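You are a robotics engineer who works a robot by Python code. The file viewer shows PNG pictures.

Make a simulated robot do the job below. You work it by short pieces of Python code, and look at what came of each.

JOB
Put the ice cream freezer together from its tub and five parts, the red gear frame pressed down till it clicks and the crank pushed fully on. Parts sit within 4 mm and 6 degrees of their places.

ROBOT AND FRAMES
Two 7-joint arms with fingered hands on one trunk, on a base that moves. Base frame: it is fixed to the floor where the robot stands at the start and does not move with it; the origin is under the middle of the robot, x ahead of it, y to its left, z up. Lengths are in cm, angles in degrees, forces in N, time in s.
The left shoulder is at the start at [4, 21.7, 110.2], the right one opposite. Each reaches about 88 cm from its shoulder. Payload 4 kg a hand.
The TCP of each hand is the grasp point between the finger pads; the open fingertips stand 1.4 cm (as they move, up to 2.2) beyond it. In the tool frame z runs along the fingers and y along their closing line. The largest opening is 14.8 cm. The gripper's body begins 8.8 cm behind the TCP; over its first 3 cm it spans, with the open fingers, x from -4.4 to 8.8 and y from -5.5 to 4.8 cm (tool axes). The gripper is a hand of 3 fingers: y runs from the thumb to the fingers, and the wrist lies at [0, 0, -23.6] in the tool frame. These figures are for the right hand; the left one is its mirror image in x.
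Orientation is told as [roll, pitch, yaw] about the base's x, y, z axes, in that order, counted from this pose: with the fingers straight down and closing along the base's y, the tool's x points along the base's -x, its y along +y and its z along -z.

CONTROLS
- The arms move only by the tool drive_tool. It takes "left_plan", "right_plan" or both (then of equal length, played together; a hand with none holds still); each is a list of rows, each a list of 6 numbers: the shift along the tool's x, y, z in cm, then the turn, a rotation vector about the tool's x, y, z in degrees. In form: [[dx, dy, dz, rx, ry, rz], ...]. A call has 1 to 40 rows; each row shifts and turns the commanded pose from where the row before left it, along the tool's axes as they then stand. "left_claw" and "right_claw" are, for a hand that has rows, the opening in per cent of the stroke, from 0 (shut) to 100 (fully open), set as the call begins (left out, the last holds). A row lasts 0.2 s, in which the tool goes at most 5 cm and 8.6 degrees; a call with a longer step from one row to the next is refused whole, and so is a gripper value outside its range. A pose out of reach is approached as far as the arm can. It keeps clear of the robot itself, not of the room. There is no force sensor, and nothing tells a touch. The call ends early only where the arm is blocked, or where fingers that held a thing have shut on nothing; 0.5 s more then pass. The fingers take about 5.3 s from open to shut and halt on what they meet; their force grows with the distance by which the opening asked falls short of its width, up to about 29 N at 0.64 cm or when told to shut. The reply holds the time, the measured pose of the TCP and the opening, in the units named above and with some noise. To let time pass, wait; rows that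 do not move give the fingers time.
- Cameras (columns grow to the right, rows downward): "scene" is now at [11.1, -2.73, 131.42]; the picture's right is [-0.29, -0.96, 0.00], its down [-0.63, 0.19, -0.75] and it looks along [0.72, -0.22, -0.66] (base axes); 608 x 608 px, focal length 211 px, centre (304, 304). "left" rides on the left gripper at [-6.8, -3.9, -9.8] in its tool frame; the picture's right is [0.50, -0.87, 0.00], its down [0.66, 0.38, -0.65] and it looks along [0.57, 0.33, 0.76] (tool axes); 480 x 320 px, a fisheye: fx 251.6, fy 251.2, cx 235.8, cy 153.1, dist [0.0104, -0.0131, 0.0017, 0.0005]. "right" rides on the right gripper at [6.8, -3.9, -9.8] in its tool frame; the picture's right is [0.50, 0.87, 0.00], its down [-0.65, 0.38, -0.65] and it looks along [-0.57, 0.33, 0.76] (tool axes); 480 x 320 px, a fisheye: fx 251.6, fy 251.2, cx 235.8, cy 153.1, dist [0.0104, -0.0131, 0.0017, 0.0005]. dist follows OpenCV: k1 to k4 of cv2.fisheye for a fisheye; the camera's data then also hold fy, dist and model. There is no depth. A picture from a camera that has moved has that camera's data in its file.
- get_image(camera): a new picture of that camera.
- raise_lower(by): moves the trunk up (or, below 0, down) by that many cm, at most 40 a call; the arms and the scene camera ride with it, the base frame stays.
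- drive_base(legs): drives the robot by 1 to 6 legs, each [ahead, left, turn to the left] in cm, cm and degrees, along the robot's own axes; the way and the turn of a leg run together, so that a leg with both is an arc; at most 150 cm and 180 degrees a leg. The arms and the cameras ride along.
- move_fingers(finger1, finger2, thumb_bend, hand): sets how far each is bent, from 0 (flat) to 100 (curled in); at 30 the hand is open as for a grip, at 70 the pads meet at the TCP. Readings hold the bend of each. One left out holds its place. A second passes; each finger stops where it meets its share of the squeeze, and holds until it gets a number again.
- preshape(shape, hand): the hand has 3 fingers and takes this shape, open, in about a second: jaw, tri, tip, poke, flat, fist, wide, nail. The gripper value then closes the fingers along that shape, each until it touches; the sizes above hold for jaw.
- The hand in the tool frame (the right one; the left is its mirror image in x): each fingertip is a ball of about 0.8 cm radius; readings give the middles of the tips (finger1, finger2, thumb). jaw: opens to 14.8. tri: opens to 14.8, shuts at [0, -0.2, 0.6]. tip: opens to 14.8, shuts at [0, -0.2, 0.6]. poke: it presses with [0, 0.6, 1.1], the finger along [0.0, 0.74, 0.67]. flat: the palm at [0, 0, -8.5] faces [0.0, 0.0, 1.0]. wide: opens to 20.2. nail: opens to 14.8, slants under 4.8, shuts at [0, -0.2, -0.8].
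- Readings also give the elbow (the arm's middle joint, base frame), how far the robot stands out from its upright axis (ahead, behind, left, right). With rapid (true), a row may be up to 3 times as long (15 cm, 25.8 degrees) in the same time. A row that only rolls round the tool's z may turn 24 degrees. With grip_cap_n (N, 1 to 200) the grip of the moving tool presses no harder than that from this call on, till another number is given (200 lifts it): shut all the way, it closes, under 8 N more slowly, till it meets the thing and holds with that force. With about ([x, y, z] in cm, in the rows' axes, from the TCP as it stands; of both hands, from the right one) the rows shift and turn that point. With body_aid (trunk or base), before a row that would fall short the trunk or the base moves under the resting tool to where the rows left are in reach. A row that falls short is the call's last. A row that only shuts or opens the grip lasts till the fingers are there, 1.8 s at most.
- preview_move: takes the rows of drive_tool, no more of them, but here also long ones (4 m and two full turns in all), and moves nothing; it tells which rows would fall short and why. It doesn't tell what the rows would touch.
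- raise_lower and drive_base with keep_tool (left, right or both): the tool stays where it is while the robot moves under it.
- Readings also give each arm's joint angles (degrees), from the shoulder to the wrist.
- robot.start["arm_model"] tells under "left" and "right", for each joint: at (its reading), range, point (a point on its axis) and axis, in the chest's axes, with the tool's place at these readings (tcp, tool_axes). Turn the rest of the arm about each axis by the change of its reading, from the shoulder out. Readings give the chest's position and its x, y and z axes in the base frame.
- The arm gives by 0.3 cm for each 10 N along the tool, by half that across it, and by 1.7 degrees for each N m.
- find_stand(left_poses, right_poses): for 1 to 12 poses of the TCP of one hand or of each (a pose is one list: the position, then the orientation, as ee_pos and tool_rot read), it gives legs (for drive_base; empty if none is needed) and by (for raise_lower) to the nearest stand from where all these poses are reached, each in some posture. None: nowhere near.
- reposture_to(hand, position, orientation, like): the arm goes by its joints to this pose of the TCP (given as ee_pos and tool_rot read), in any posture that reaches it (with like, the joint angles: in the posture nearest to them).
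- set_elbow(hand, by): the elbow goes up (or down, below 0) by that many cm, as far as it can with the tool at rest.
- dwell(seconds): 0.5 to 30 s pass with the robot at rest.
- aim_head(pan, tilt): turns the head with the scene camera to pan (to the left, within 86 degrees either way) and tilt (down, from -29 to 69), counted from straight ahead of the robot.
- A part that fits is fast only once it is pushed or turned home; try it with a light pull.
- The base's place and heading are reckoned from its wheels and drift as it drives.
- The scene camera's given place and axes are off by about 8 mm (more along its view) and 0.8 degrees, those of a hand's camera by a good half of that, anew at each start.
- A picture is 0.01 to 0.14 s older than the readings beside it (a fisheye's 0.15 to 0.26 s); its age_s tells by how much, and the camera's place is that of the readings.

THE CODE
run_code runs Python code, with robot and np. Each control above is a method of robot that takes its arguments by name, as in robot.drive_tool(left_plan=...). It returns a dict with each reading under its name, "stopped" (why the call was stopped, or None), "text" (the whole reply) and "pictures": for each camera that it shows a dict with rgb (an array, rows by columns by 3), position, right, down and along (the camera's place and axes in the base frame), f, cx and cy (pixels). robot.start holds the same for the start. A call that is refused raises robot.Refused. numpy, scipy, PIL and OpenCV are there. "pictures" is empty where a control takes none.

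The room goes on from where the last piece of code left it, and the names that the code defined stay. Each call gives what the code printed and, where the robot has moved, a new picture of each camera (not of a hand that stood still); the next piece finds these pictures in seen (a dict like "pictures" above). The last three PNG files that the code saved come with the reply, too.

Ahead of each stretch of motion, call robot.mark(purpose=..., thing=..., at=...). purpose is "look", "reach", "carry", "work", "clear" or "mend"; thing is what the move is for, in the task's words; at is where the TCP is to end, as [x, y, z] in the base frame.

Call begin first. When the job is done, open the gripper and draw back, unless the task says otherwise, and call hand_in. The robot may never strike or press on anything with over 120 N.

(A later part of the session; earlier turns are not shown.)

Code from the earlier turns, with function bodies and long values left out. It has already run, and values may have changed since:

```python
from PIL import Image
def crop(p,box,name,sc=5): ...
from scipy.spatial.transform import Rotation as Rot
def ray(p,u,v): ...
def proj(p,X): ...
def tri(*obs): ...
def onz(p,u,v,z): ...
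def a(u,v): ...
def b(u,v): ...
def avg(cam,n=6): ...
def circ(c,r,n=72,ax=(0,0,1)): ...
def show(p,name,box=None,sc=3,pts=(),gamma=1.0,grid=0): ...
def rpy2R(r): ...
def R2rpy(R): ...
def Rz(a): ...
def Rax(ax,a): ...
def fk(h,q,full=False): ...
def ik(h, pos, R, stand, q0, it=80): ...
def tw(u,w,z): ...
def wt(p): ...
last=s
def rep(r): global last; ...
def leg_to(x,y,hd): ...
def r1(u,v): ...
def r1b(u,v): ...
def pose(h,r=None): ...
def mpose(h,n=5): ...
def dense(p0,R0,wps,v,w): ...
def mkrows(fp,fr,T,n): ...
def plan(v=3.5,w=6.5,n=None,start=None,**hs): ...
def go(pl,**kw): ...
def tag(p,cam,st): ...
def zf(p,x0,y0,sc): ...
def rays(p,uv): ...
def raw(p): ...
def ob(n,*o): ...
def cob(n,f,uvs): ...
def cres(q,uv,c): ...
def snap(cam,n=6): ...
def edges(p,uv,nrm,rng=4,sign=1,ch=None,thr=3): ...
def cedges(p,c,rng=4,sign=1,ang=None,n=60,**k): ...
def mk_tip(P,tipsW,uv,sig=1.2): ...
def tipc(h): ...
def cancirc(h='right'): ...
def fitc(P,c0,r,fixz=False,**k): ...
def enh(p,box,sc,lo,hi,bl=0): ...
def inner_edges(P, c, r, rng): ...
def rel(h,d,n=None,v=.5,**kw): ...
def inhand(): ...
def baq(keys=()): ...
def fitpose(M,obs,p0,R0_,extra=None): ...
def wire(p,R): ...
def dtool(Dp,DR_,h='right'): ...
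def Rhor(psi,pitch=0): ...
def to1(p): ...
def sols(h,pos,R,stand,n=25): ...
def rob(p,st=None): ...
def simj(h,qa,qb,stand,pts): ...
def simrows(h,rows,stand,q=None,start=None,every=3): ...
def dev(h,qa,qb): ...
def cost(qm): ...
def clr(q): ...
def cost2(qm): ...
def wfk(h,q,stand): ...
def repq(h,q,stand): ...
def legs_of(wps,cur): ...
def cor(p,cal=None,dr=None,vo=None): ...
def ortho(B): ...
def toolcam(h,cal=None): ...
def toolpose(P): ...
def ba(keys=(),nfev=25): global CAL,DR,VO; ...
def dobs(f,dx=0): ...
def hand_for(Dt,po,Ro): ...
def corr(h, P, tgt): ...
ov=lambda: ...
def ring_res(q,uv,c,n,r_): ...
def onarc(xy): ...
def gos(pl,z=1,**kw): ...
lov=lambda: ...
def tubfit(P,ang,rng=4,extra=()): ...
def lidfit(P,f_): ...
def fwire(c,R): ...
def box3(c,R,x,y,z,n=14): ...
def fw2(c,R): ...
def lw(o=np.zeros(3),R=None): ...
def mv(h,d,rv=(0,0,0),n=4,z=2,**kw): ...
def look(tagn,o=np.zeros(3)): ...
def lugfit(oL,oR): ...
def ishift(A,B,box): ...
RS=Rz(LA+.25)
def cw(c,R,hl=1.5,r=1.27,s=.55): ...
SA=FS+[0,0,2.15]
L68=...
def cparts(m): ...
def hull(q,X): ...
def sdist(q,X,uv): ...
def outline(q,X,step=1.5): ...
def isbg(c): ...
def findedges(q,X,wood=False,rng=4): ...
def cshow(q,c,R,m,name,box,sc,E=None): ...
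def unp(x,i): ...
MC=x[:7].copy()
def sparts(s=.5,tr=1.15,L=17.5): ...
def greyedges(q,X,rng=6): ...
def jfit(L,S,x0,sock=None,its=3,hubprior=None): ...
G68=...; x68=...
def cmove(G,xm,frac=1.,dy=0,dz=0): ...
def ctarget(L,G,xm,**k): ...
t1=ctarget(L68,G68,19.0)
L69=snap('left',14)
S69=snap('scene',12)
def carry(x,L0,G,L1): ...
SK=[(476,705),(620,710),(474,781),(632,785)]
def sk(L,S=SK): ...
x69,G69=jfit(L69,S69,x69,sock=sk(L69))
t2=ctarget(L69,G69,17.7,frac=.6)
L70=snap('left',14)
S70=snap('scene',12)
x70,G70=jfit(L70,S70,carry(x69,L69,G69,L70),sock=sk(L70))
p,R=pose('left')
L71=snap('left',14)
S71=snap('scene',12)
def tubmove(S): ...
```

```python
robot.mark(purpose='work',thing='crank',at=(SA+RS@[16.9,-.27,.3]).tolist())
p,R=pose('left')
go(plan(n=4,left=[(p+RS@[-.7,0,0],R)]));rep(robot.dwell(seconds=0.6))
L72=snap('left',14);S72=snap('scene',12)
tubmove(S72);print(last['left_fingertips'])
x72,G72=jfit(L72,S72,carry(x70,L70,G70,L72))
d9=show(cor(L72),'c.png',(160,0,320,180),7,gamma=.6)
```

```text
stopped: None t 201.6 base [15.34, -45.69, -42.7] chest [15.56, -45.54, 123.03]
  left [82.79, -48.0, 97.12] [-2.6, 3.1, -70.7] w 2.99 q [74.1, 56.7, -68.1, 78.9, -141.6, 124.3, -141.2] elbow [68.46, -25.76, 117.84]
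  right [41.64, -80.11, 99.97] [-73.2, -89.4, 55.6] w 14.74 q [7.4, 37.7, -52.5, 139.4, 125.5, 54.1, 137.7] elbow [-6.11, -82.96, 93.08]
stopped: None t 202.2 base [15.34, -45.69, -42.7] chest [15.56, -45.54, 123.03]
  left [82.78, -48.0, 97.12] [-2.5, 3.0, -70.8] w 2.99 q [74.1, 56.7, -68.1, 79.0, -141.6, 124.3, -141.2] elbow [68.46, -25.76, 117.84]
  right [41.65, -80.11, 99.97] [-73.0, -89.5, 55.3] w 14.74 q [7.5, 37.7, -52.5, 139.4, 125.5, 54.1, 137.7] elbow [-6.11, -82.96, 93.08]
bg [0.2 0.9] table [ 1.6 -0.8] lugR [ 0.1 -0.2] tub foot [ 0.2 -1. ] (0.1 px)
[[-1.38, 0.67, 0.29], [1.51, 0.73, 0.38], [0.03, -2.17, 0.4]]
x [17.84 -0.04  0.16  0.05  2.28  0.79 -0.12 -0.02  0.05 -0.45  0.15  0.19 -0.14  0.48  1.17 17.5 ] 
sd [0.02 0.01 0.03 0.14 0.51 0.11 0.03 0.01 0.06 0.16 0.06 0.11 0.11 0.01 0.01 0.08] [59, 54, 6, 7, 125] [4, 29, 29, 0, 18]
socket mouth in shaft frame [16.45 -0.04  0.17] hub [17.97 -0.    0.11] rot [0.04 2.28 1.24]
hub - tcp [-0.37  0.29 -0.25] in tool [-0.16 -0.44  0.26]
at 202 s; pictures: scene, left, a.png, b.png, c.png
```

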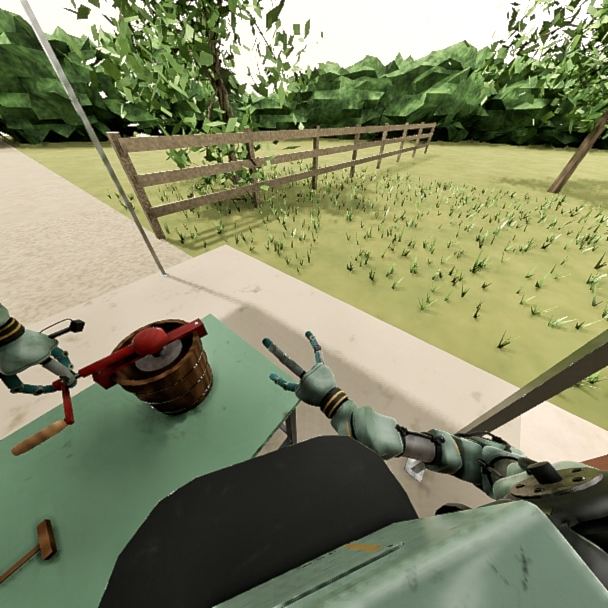

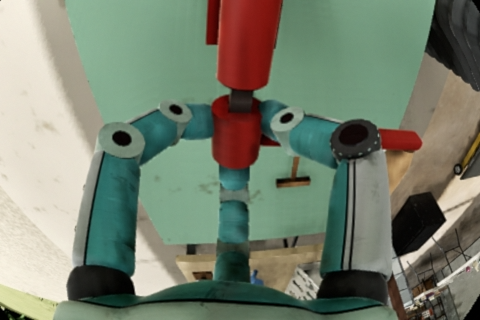

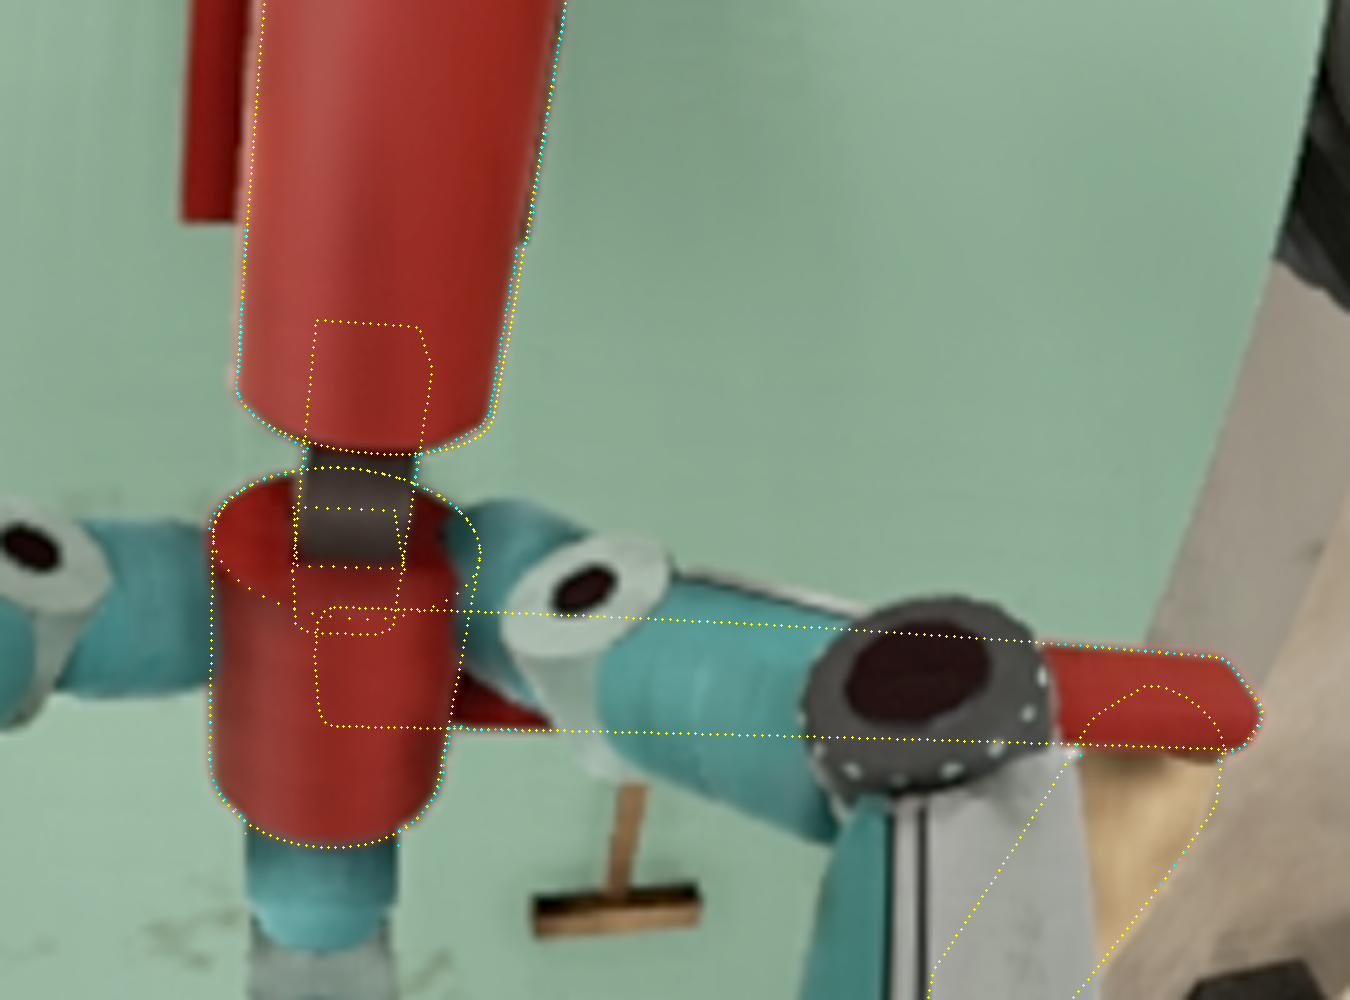

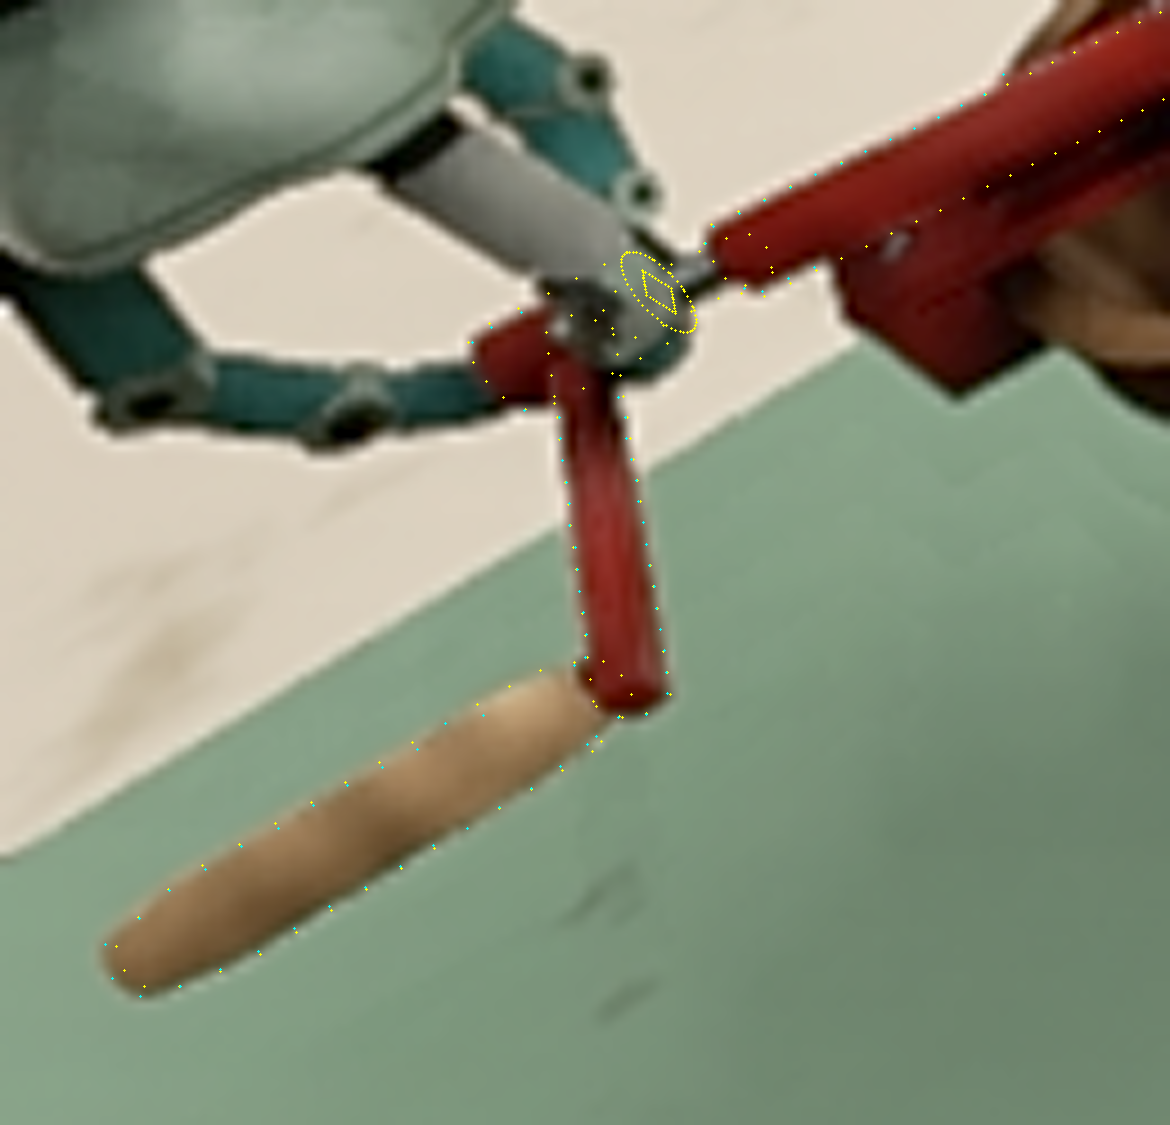

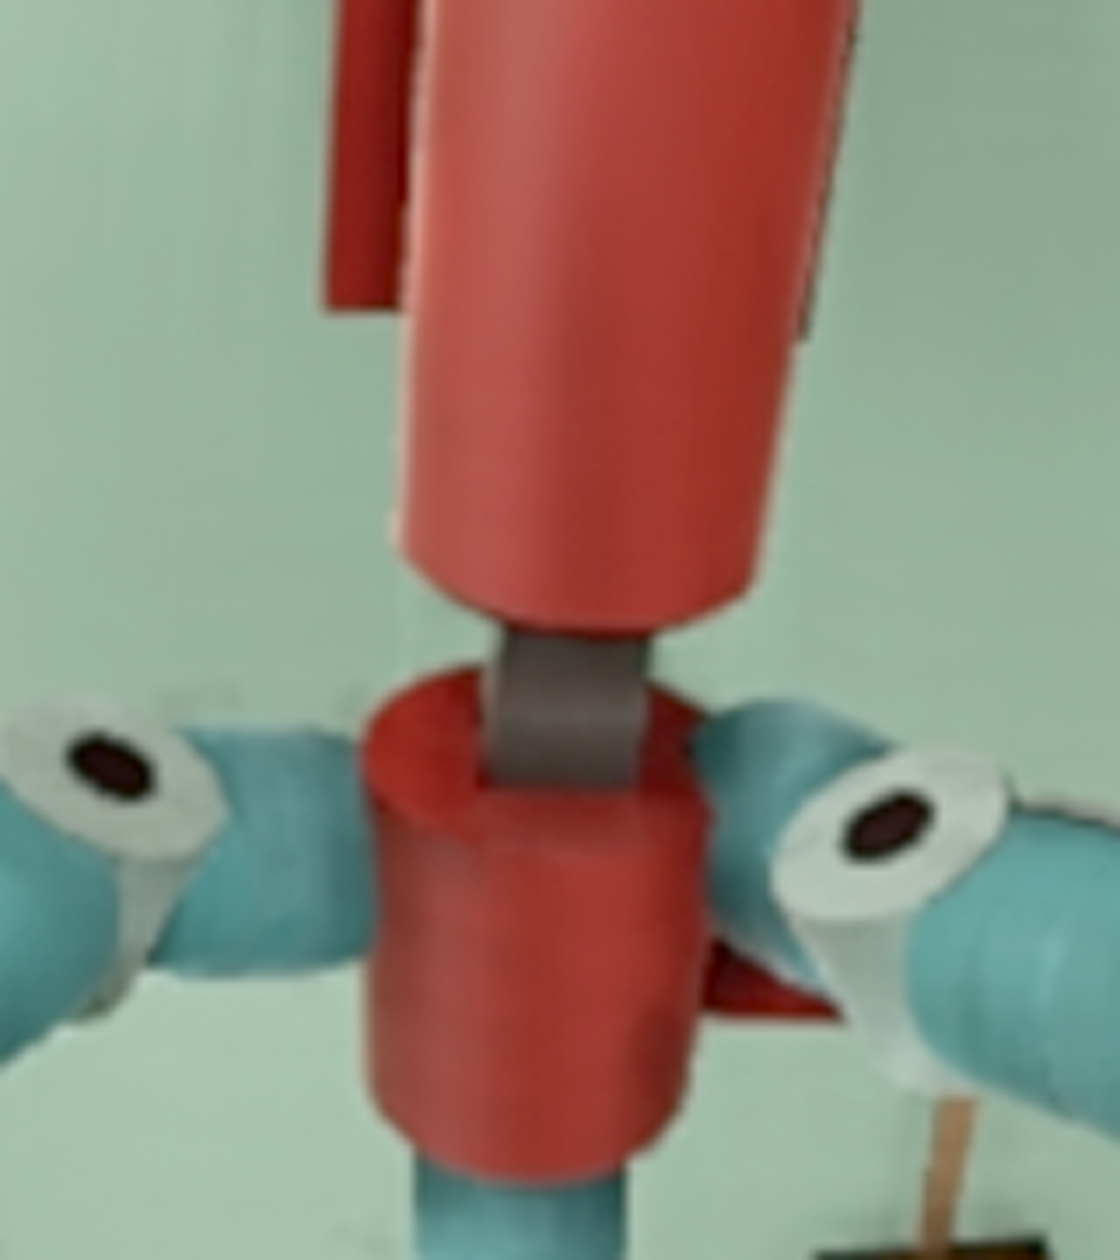

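```python
p,R=pose('left')
go(plan(n=4,left=[(p+RS@[-.9,0,0],R)]));rep(robot.dwell(seconds=0.6))
L73=snap('left',14);S73=snap('scene',12)
tubmove(S73);print(last['left_fingertips'])
x73,G73=jfit(L73,S73,carry(x70,L70,G70,L73))
d9=show(cor(L73),'c.png',(160,0,320,180),7,gamma=.6)
```

```text
stopped: None t 203.4 base [15.34, -45.69, -42.7] chest [15.56, -45.54, 123.03]
  left [82.54, -48.82, 97.15] [-2.6, 3.0, -70.6] w 2.99 q [74.4, 55.8, -68.3, 78.9, -141.8, 124.5, -140.3] elbow [68.46, -26.28, 117.95]
  right [41.65, -80.11, 99.97] [-73.4, -89.6, 55.9] w 14.74 q [7.4, 37.7, -52.5, 139.4, 125.5, 54.1, 137.7] elbow [-6.11, -82.96, 93.08]
stopped: None t 204.0 base [15.34, -45.69, -42.7] chest [15.57, -45.54, 123.03]
  left [82.53, -48.87, 97.15] [-2.6, 3.0, -70.6] w 2.99 q [74.4, 55.7, -68.3, 78.9, -141.8, 124.5, -140.3] elbow [68.46, -26.28, 117.95]
  right [41.65, -80.11, 99.97] [-73.0, -89.5, 55.4] w 14.74 q [7.5, 37.7, -52.5, 139.4, 125.5, 54.1, 137.7] elbow [-6.11, -82.96, 93.08]
bg [0.1 0.8] table [ 1.4 -0.6] lugR [ 0.4 -0.3] tub foot [-1.5  0.6] (0.1 px)
[[-1.38, 0.67, 0.29], [1.51, 0.73, 0.38], [0.03, -2.17, 0.4]]
x [16.91 -0.03  0.21 -0.5   2.41  0.61 -0.1  -0.06  0.01 -0.72  0.17  0.14 -0.13  0.5   1.17 17.5 ] 
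sd [0.05 0.01 0.05 0.24 0.79 0.25 0.05 0.01 0.07 0.16 0.06 0.11 0.11 0.02 0.01 0.08] [47, 54, 1, 0, 101] [4, 30, 30, 0, 18]
socket mouth in shaft frame [15.5   0.    0.26] hub [17.01  0.04  0.19] rot [-0.51  2.41  1.32]
hub - tcp [-0.45  0.29 -0.17] in tool [-0.21 -0.48  0.18]
at 204 s; pictures: scene, left, a.png, b.png, c.png
```

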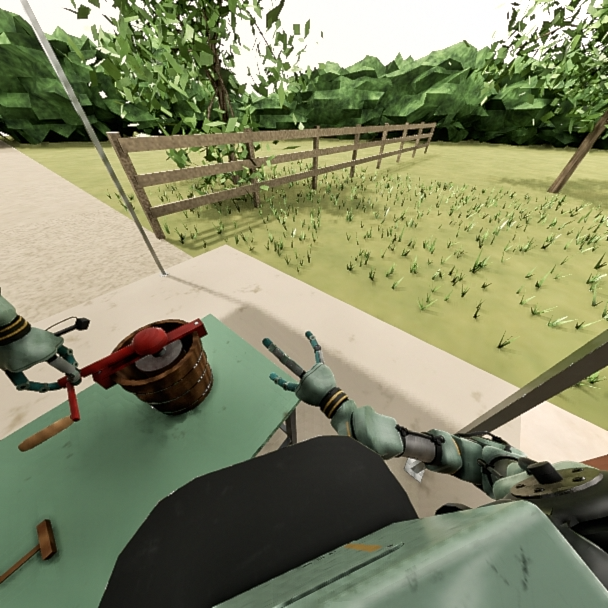

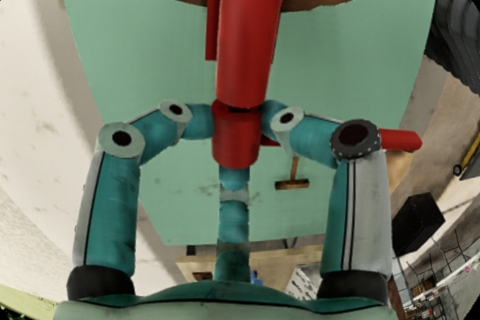

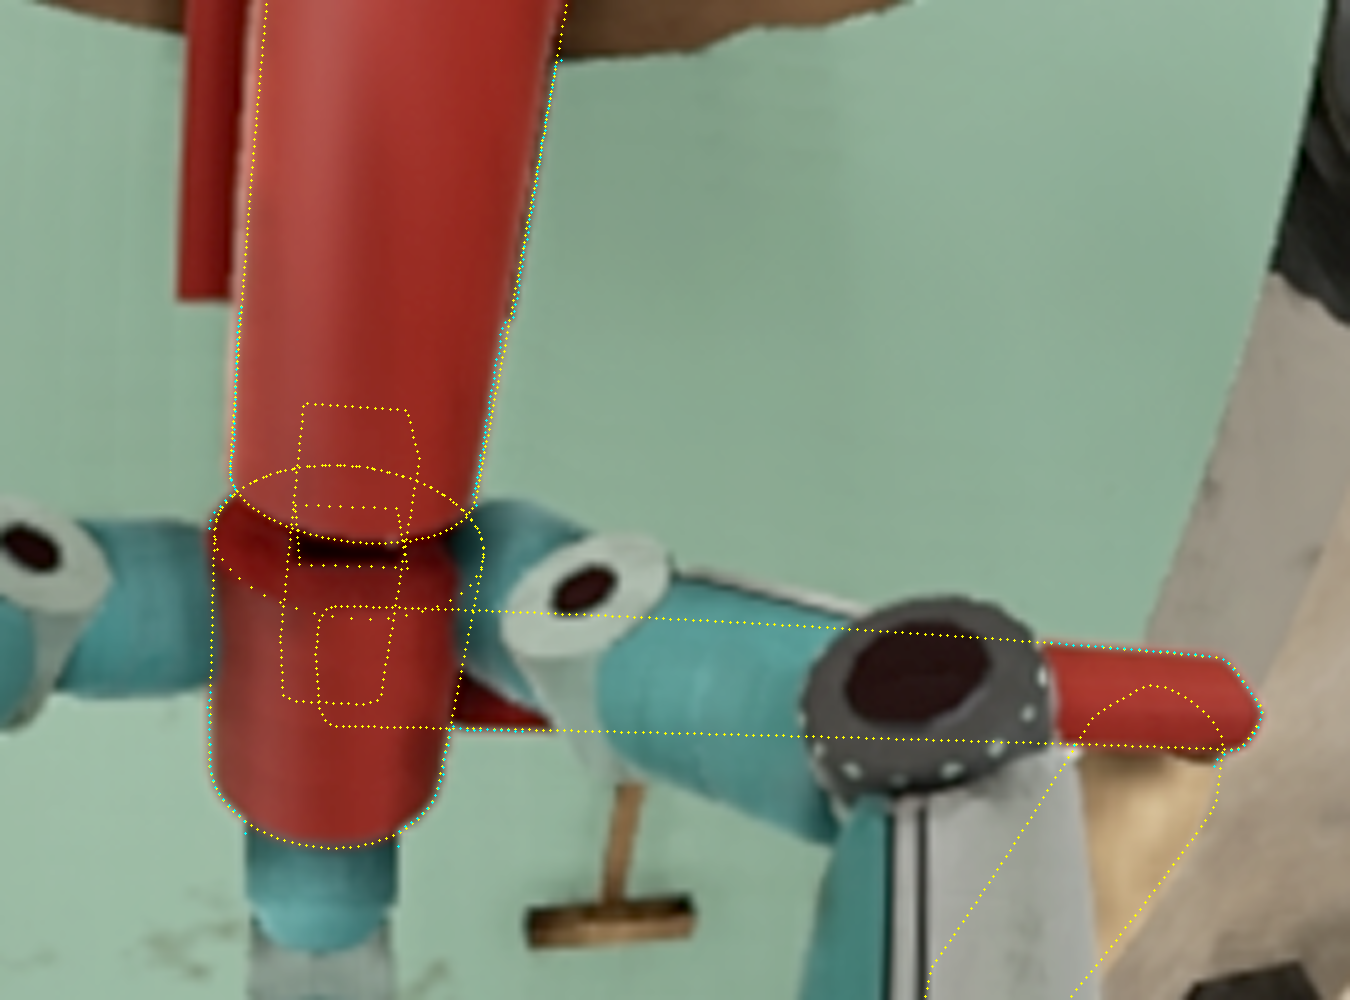

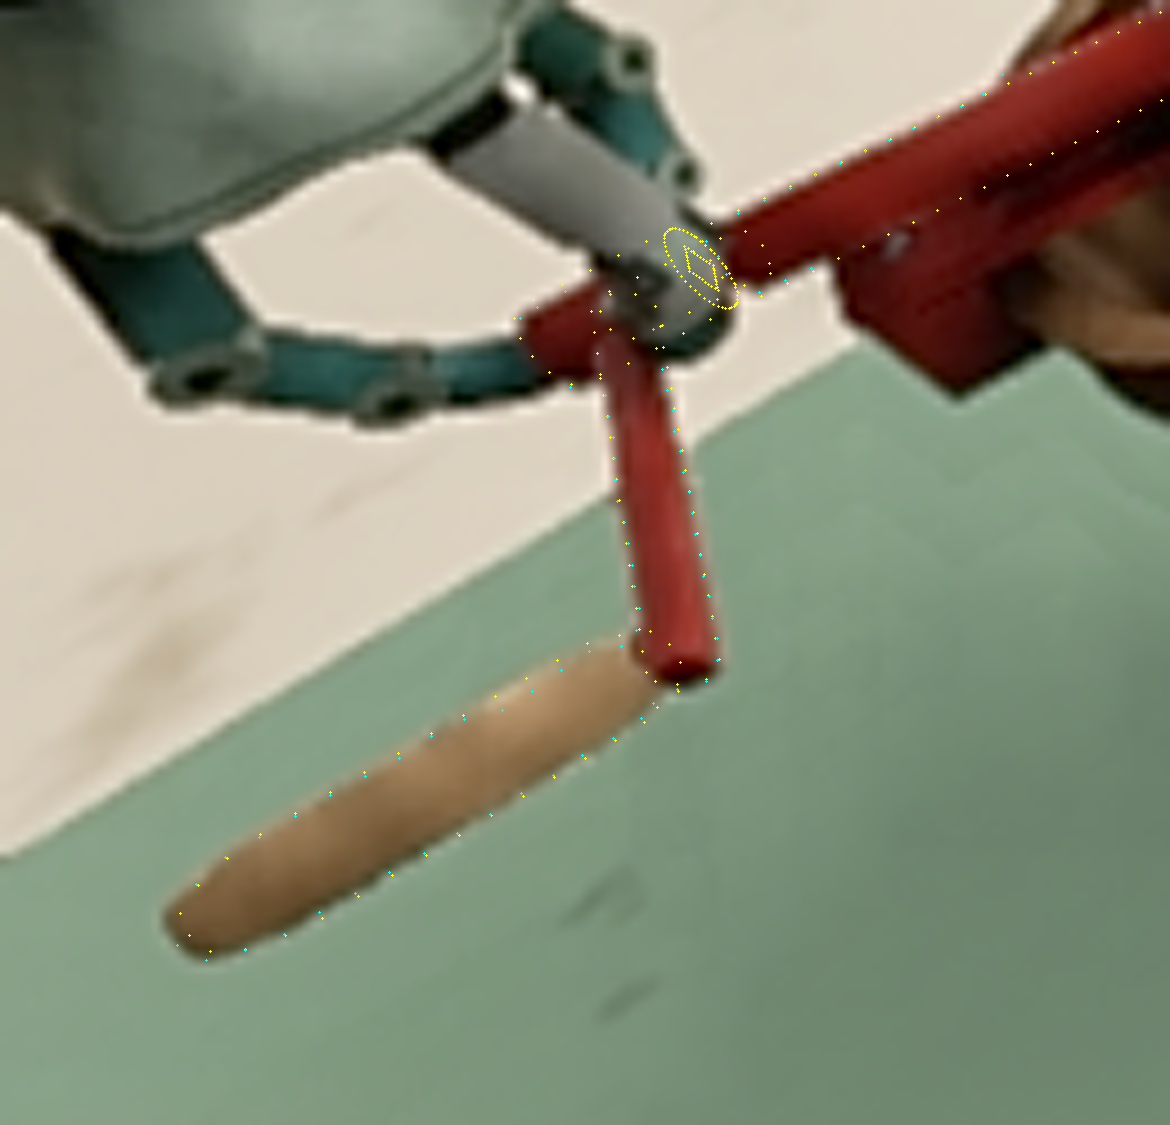

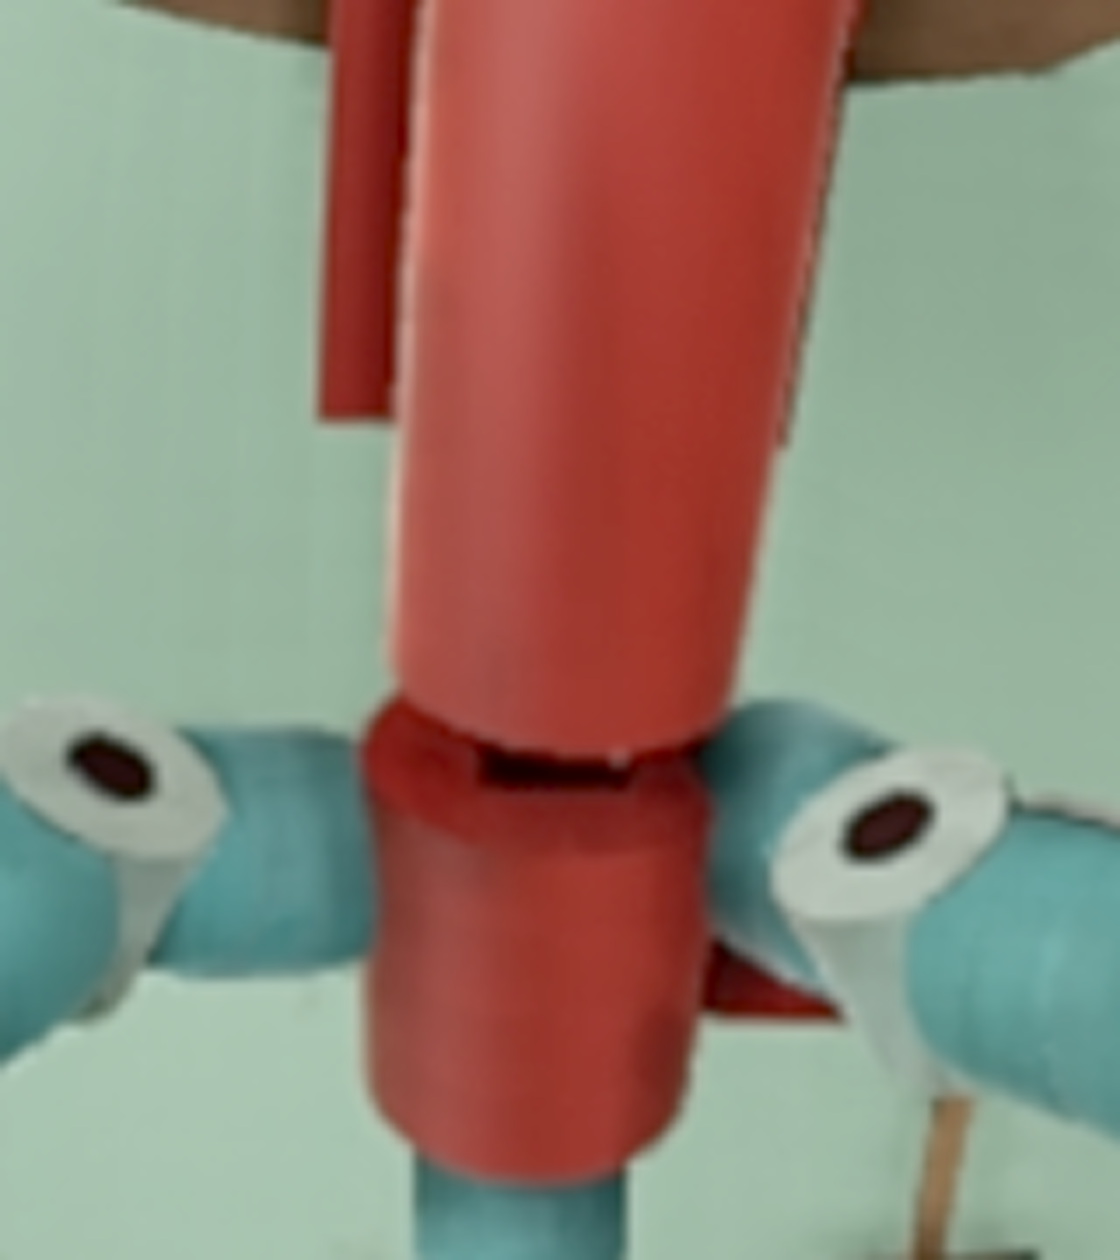

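```python
p,R=pose('left')
go(plan(n=3,left=[(p+RS@[-.55,0,-.03],R)]));rep(robot.dwell(seconds=0.6))
L74=snap('left',14);S74=snap('scene',12);R74=snap('right')
tubmove(S74);print(last['left_fingertips'])
def strip(Ps,name,box=(195,40,285,190),sc=5,gamma=.6):
    o=[]
    for P in Ps: show(cor(P),'t1.png',box,sc,gamma=gamma);o.append(np.array(Image.open('t1.png')))
    Image.fromarray(np.hstack(o)).save(name)
strip([S73,S74],'b.png',(40,340,130,440),7,.7)
strip([L73,L74],'a.png',sc=7)
show(cor(L74),'c.png',(130,0,440,220),4,gamma=.7)
```

```text
stopped: None t 204.9 base [15.34, -45.69, -42.7] chest [15.57, -45.52, 123.03]
  left [82.43, -49.31, 97.06] [-2.4, 3.1, -70.5] w 2.99 q [74.5, 55.2, -68.4, 78.8, -141.9, 124.6, -139.8] elbow [68.6, -26.63, 117.77]
  right [41.66, -80.1, 99.98] [-73.4, -89.4, 55.7] w 14.74 q [7.4, 37.7, -52.5, 139.4, 125.5, 54.1, 137.7] elbow [-6.11, -82.96, 93.08]
stopped: None t 205.5 base [15.34, -45.68, -42.7] chest [15.46, -45.5, 123.01]
  left [82.42, -49.32, 97.06] [-2.4, 3.1, -70.5] w 2.99 q [74.5, 55.2, -68.5, 78.9, -142.0, 124.6, -139.8] elbow [68.6, -26.63, 117.77]
  right [41.67, -80.08, 99.98] [-72.9, -89.5, 55.2] w 14.74 q [7.5, 37.7, -52.5, 139.4, 125.5, 54.1, 137.7] elbow [-5.81, -82.93, 93.23]
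bg [0.9 1.2] table [ 4. -2.] lugR [ 1.6 -0.9] tub foot [-1.2  0.8] (0.1 px)
[[-1.38, 0.67, 0.29], [1.51, 0.73, 0.38], [-0.07, -2.12, 0.42]]
at 205 s; pictures: scene, left, t1.png, a.png, c.png
```

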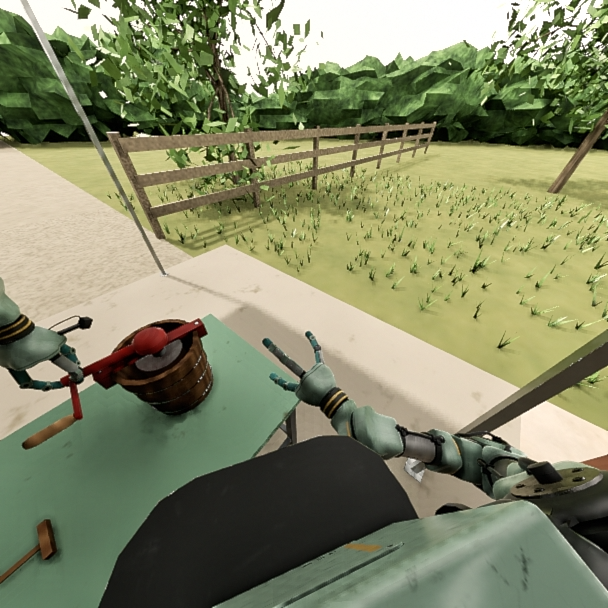

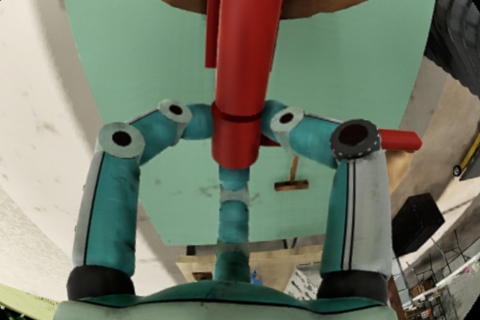

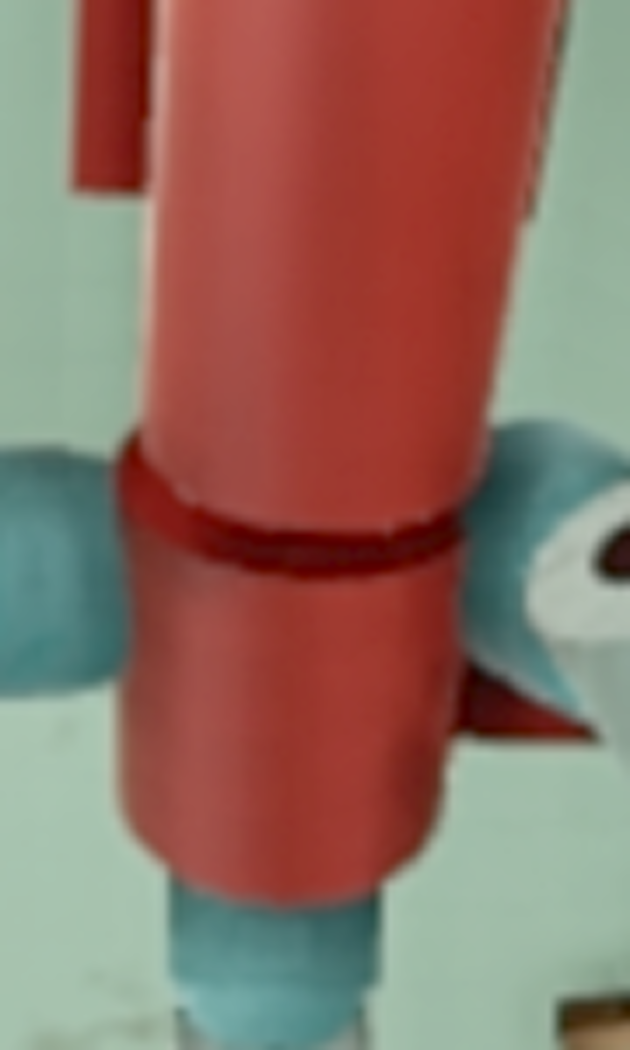

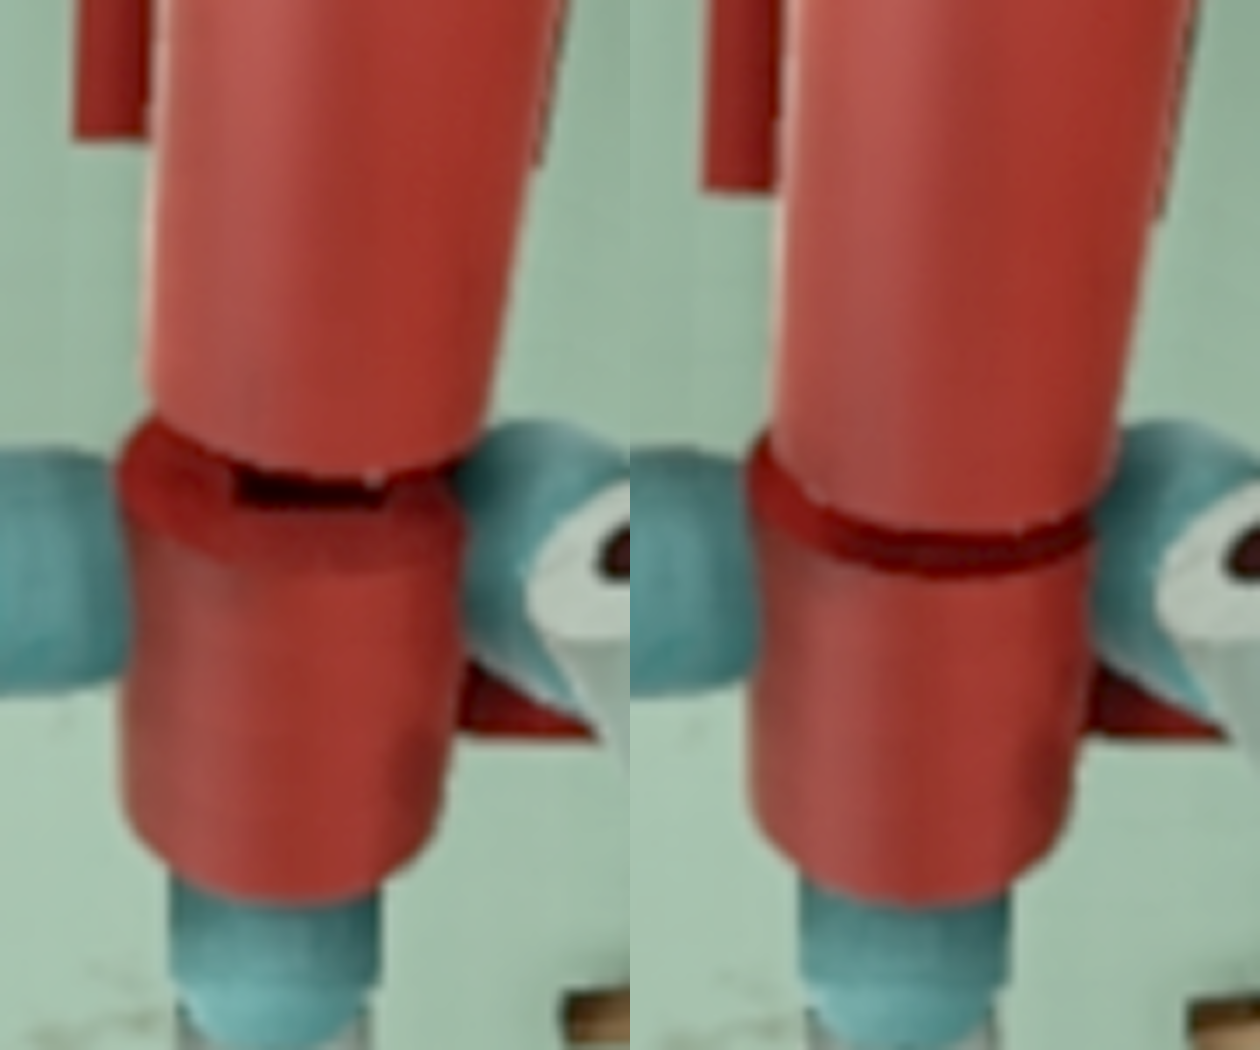

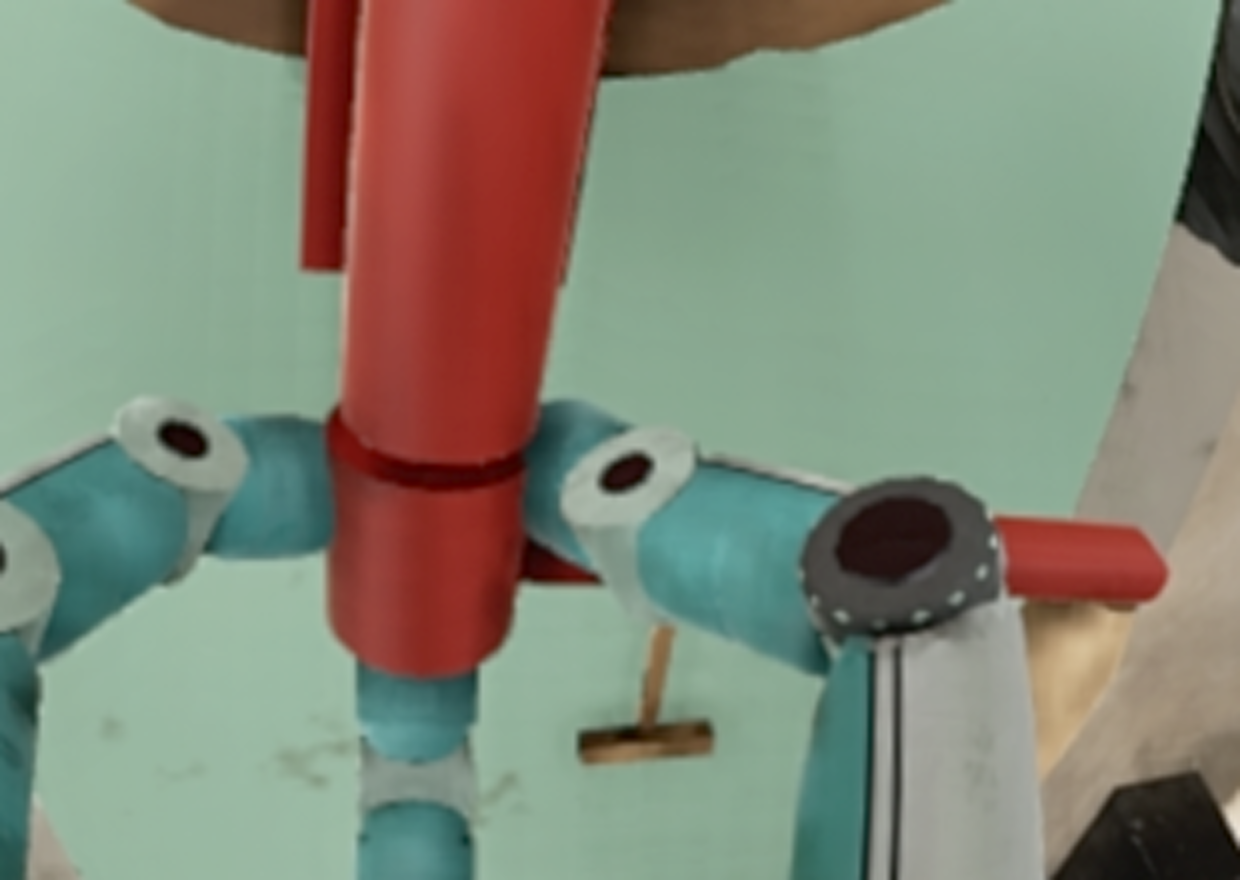

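```python
p,R=pose('left')
go(plan(n=2,left=[(p+RS@[-.35,0,0],R)]));rep(robot.dwell(seconds=0.6))
L75=snap('left',14);S75=snap('scene',12);R75=snap('right')
tubmove(S75);print(last['left_fingertips'])
print('right cam bg',np.round(ishift(R74,R75,(110,0,290,110))*10,1),'tub',np.round(ishift(R74,R75,(305,3,365,60))*10,1))
strip([S74,S75],'b.png',(40,340,130,440),7,.7)
strip([L74,L75],'a.png',sc=7);Image.open('b.png').save('b.png')
show(cor(L75),'c.png',(130,0,440,220),4,gamma=.7)
```

```text
stopped: None t 206.1 base [15.34, -45.68, -42.7] chest [15.56, -45.37, 123.13]
  left [82.41, -49.35, 97.05] [-2.3, 3.2, -70.4] w 3.01 q [74.6, 55.0, -68.6, 78.9, -142.1, 124.7, -139.6] elbow [68.6, -26.63, 117.77]
  right [41.83, -80.02, 99.94] [-74.0, -89.4, 56.4] w 14.74 q [7.5, 37.7, -52.5, 139.4, 125.5, 54.1, 137.7] elbow [-5.81, -82.93, 93.23]
stopped: None t 206.7 base [15.34, -45.68, -42.7] chest [15.54, -45.36, 123.13]
  left [82.4, -49.36, 97.05] [-2.3, 3.2, -70.4] w 3.01 q [74.7, 55.0, -68.6, 78.8, -142.1, 124.7, -139.7] elbow [69.35, -26.52, 117.89]
  right [41.83, -80.02, 99.94] [-74.4, -89.4, 56.8] w 14.74 q [7.5, 37.7, -52.5, 139.3, 125.6, 54.1, 137.7] elbow [-5.81, -82.93, 93.23]
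bg [1.4 2.8] table [ 6.8 -4.4] lugR [ 3.  -1.4] tub foot [ 1.2 -0.2] (0.1 px)
[[-1.32, 0.68, 0.37], [1.51, 0.73, 0.38], [-0.07, -2.12, 0.42]]
right cam bg [-1.2 -0.7] tub [-1.5 -0.8]
at 207 s; pictures: scene, a.png, b.png, c.png
```

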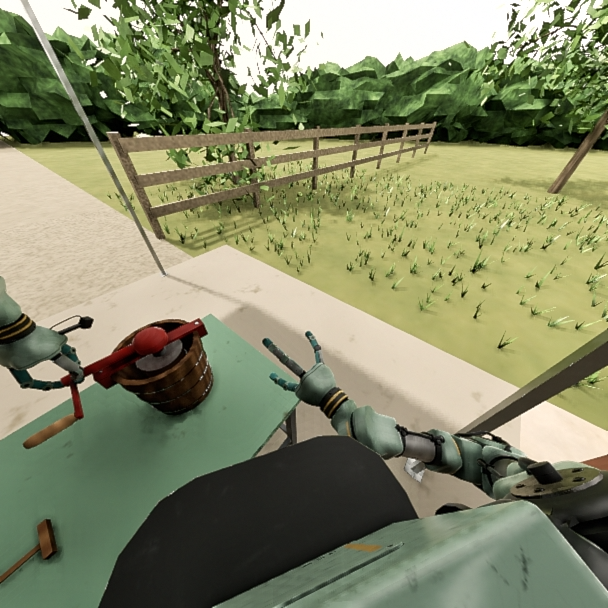

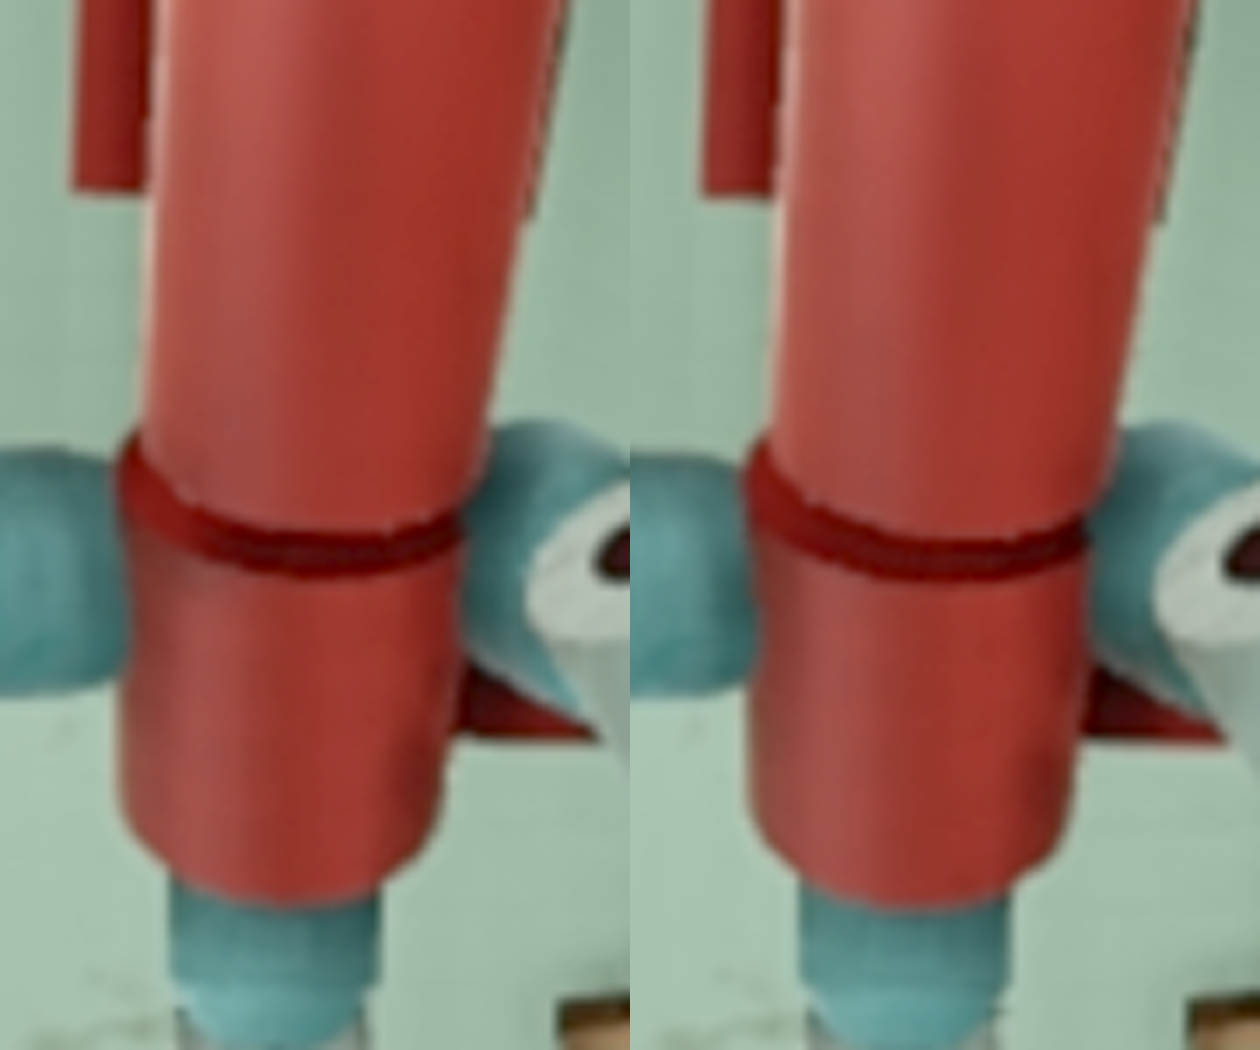

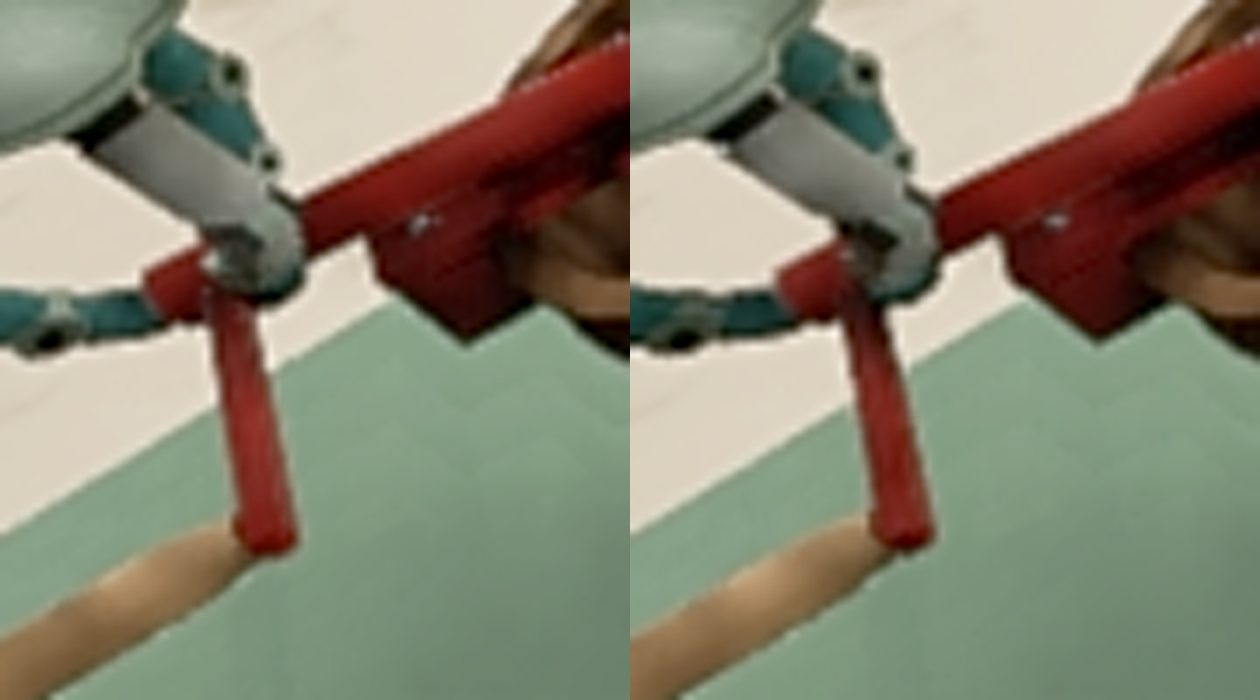

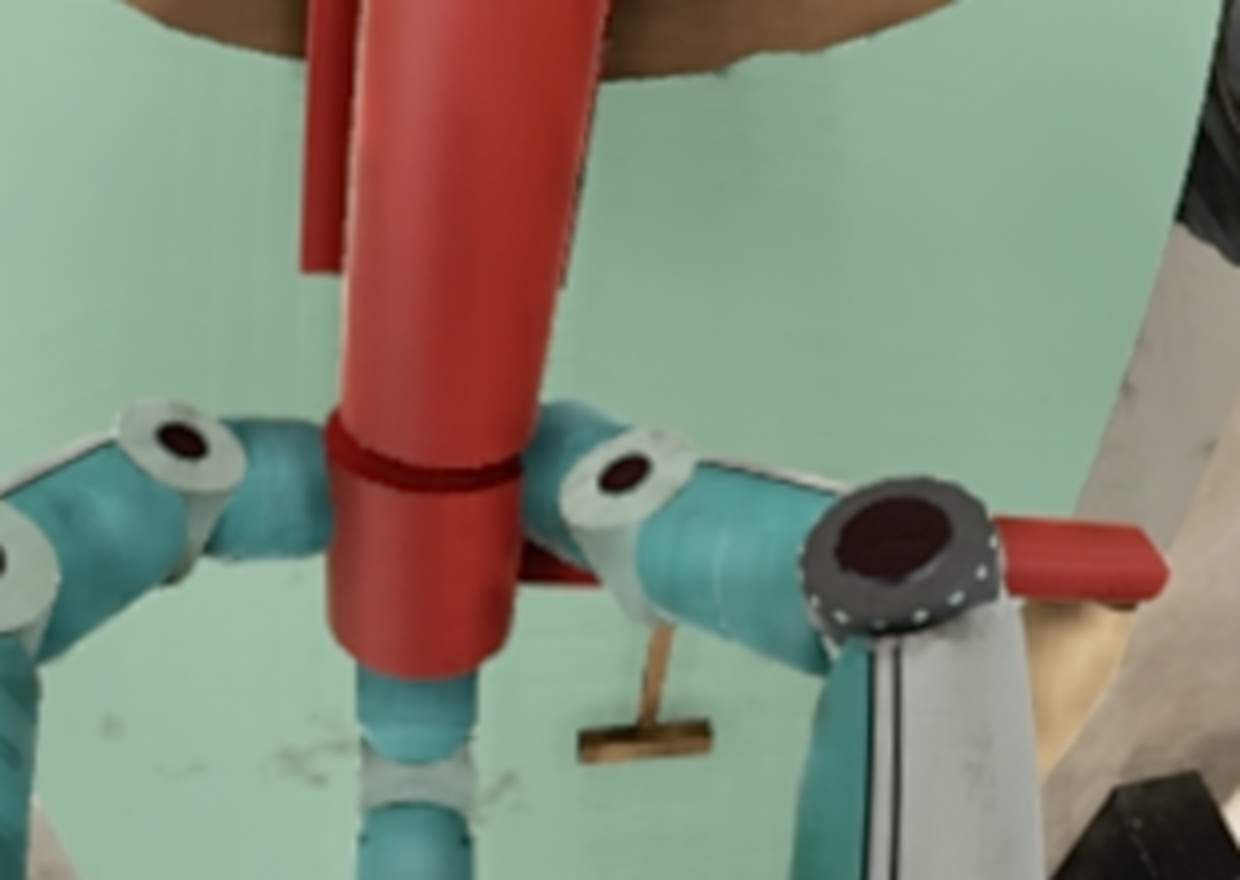

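```python
p,R=pose('left')
go(plan(n=2,left=[(p+RS@[-.35,0,0],R)]));rep(robot.dwell(seconds=0.6))
L76=snap('left',14);S76=snap('scene',12);R76=snap('right')
tubmove(S76);print(last['left_fingertips'])
print('right cam bg',np.round(ishift(R74,R76,(110,0,290,110))*10,1),'tub',np.round(ishift(R74,R76,(305,3,365,60))*10,1))
strip([S75,S76],'b.png',(40,340,130,440),7,.7)
strip([L75,L76],'a.png',sc=7);Image.open('b.png').save('b.png')
show(cor(L76),'c.png',(130,0,440,220),4,gamma=.7)
```

```text
stopped: None t 207.3 base [15.34, -45.68, -42.7] chest [15.48, -45.29, 123.06]
  left [82.31, -49.29, 97.14] [-2.2, 3.3, -70.4] w 2.99 q [74.8, 54.8, -68.8, 78.8, -142.2, 124.7, -139.5] elbow [68.94, -27.04, 117.91]
  right [41.9, -79.94, 99.92] [-75.2, -89.4, 57.5] w 14.74 q [7.5, 37.7, -52.5, 139.3, 125.6, 54.1, 137.7] elbow [-5.92, -82.91, 93.13]
stopped: None t 207.9 base [15.34, -45.68, -42.7] chest [15.49, -45.28, 123.06]
  left [82.29, -49.3, 97.14] [-2.2, 3.3, -70.4] w 3.0 q [74.8, 54.8, -68.9, 78.9, -142.3, 124.8, -139.4] elbow [68.94, -27.04, 117.91]
  right [41.91, -79.95, 99.92] [-75.5, -89.3, 57.8] w 14.74 q [7.5, 37.7, -52.5, 139.3, 125.6, 54.0, 137.8] elbow [-5.92, -82.91, 93.13]
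bg [2.2 4.4] table [ 9.  -8.7] lugR [ 6.2 -2.2] tub foot [ 1.9 -3. ] (0.1 px)
[[-1.3, 0.79, 0.38], [1.5, 0.78, 0.41], [-0.07, -2.12, 0.42]]
right cam bg [-2.1 -1.3] tub [-3.4 -1.6]
at 208 s; pictures: scene, a.png, b.png, c.png
```

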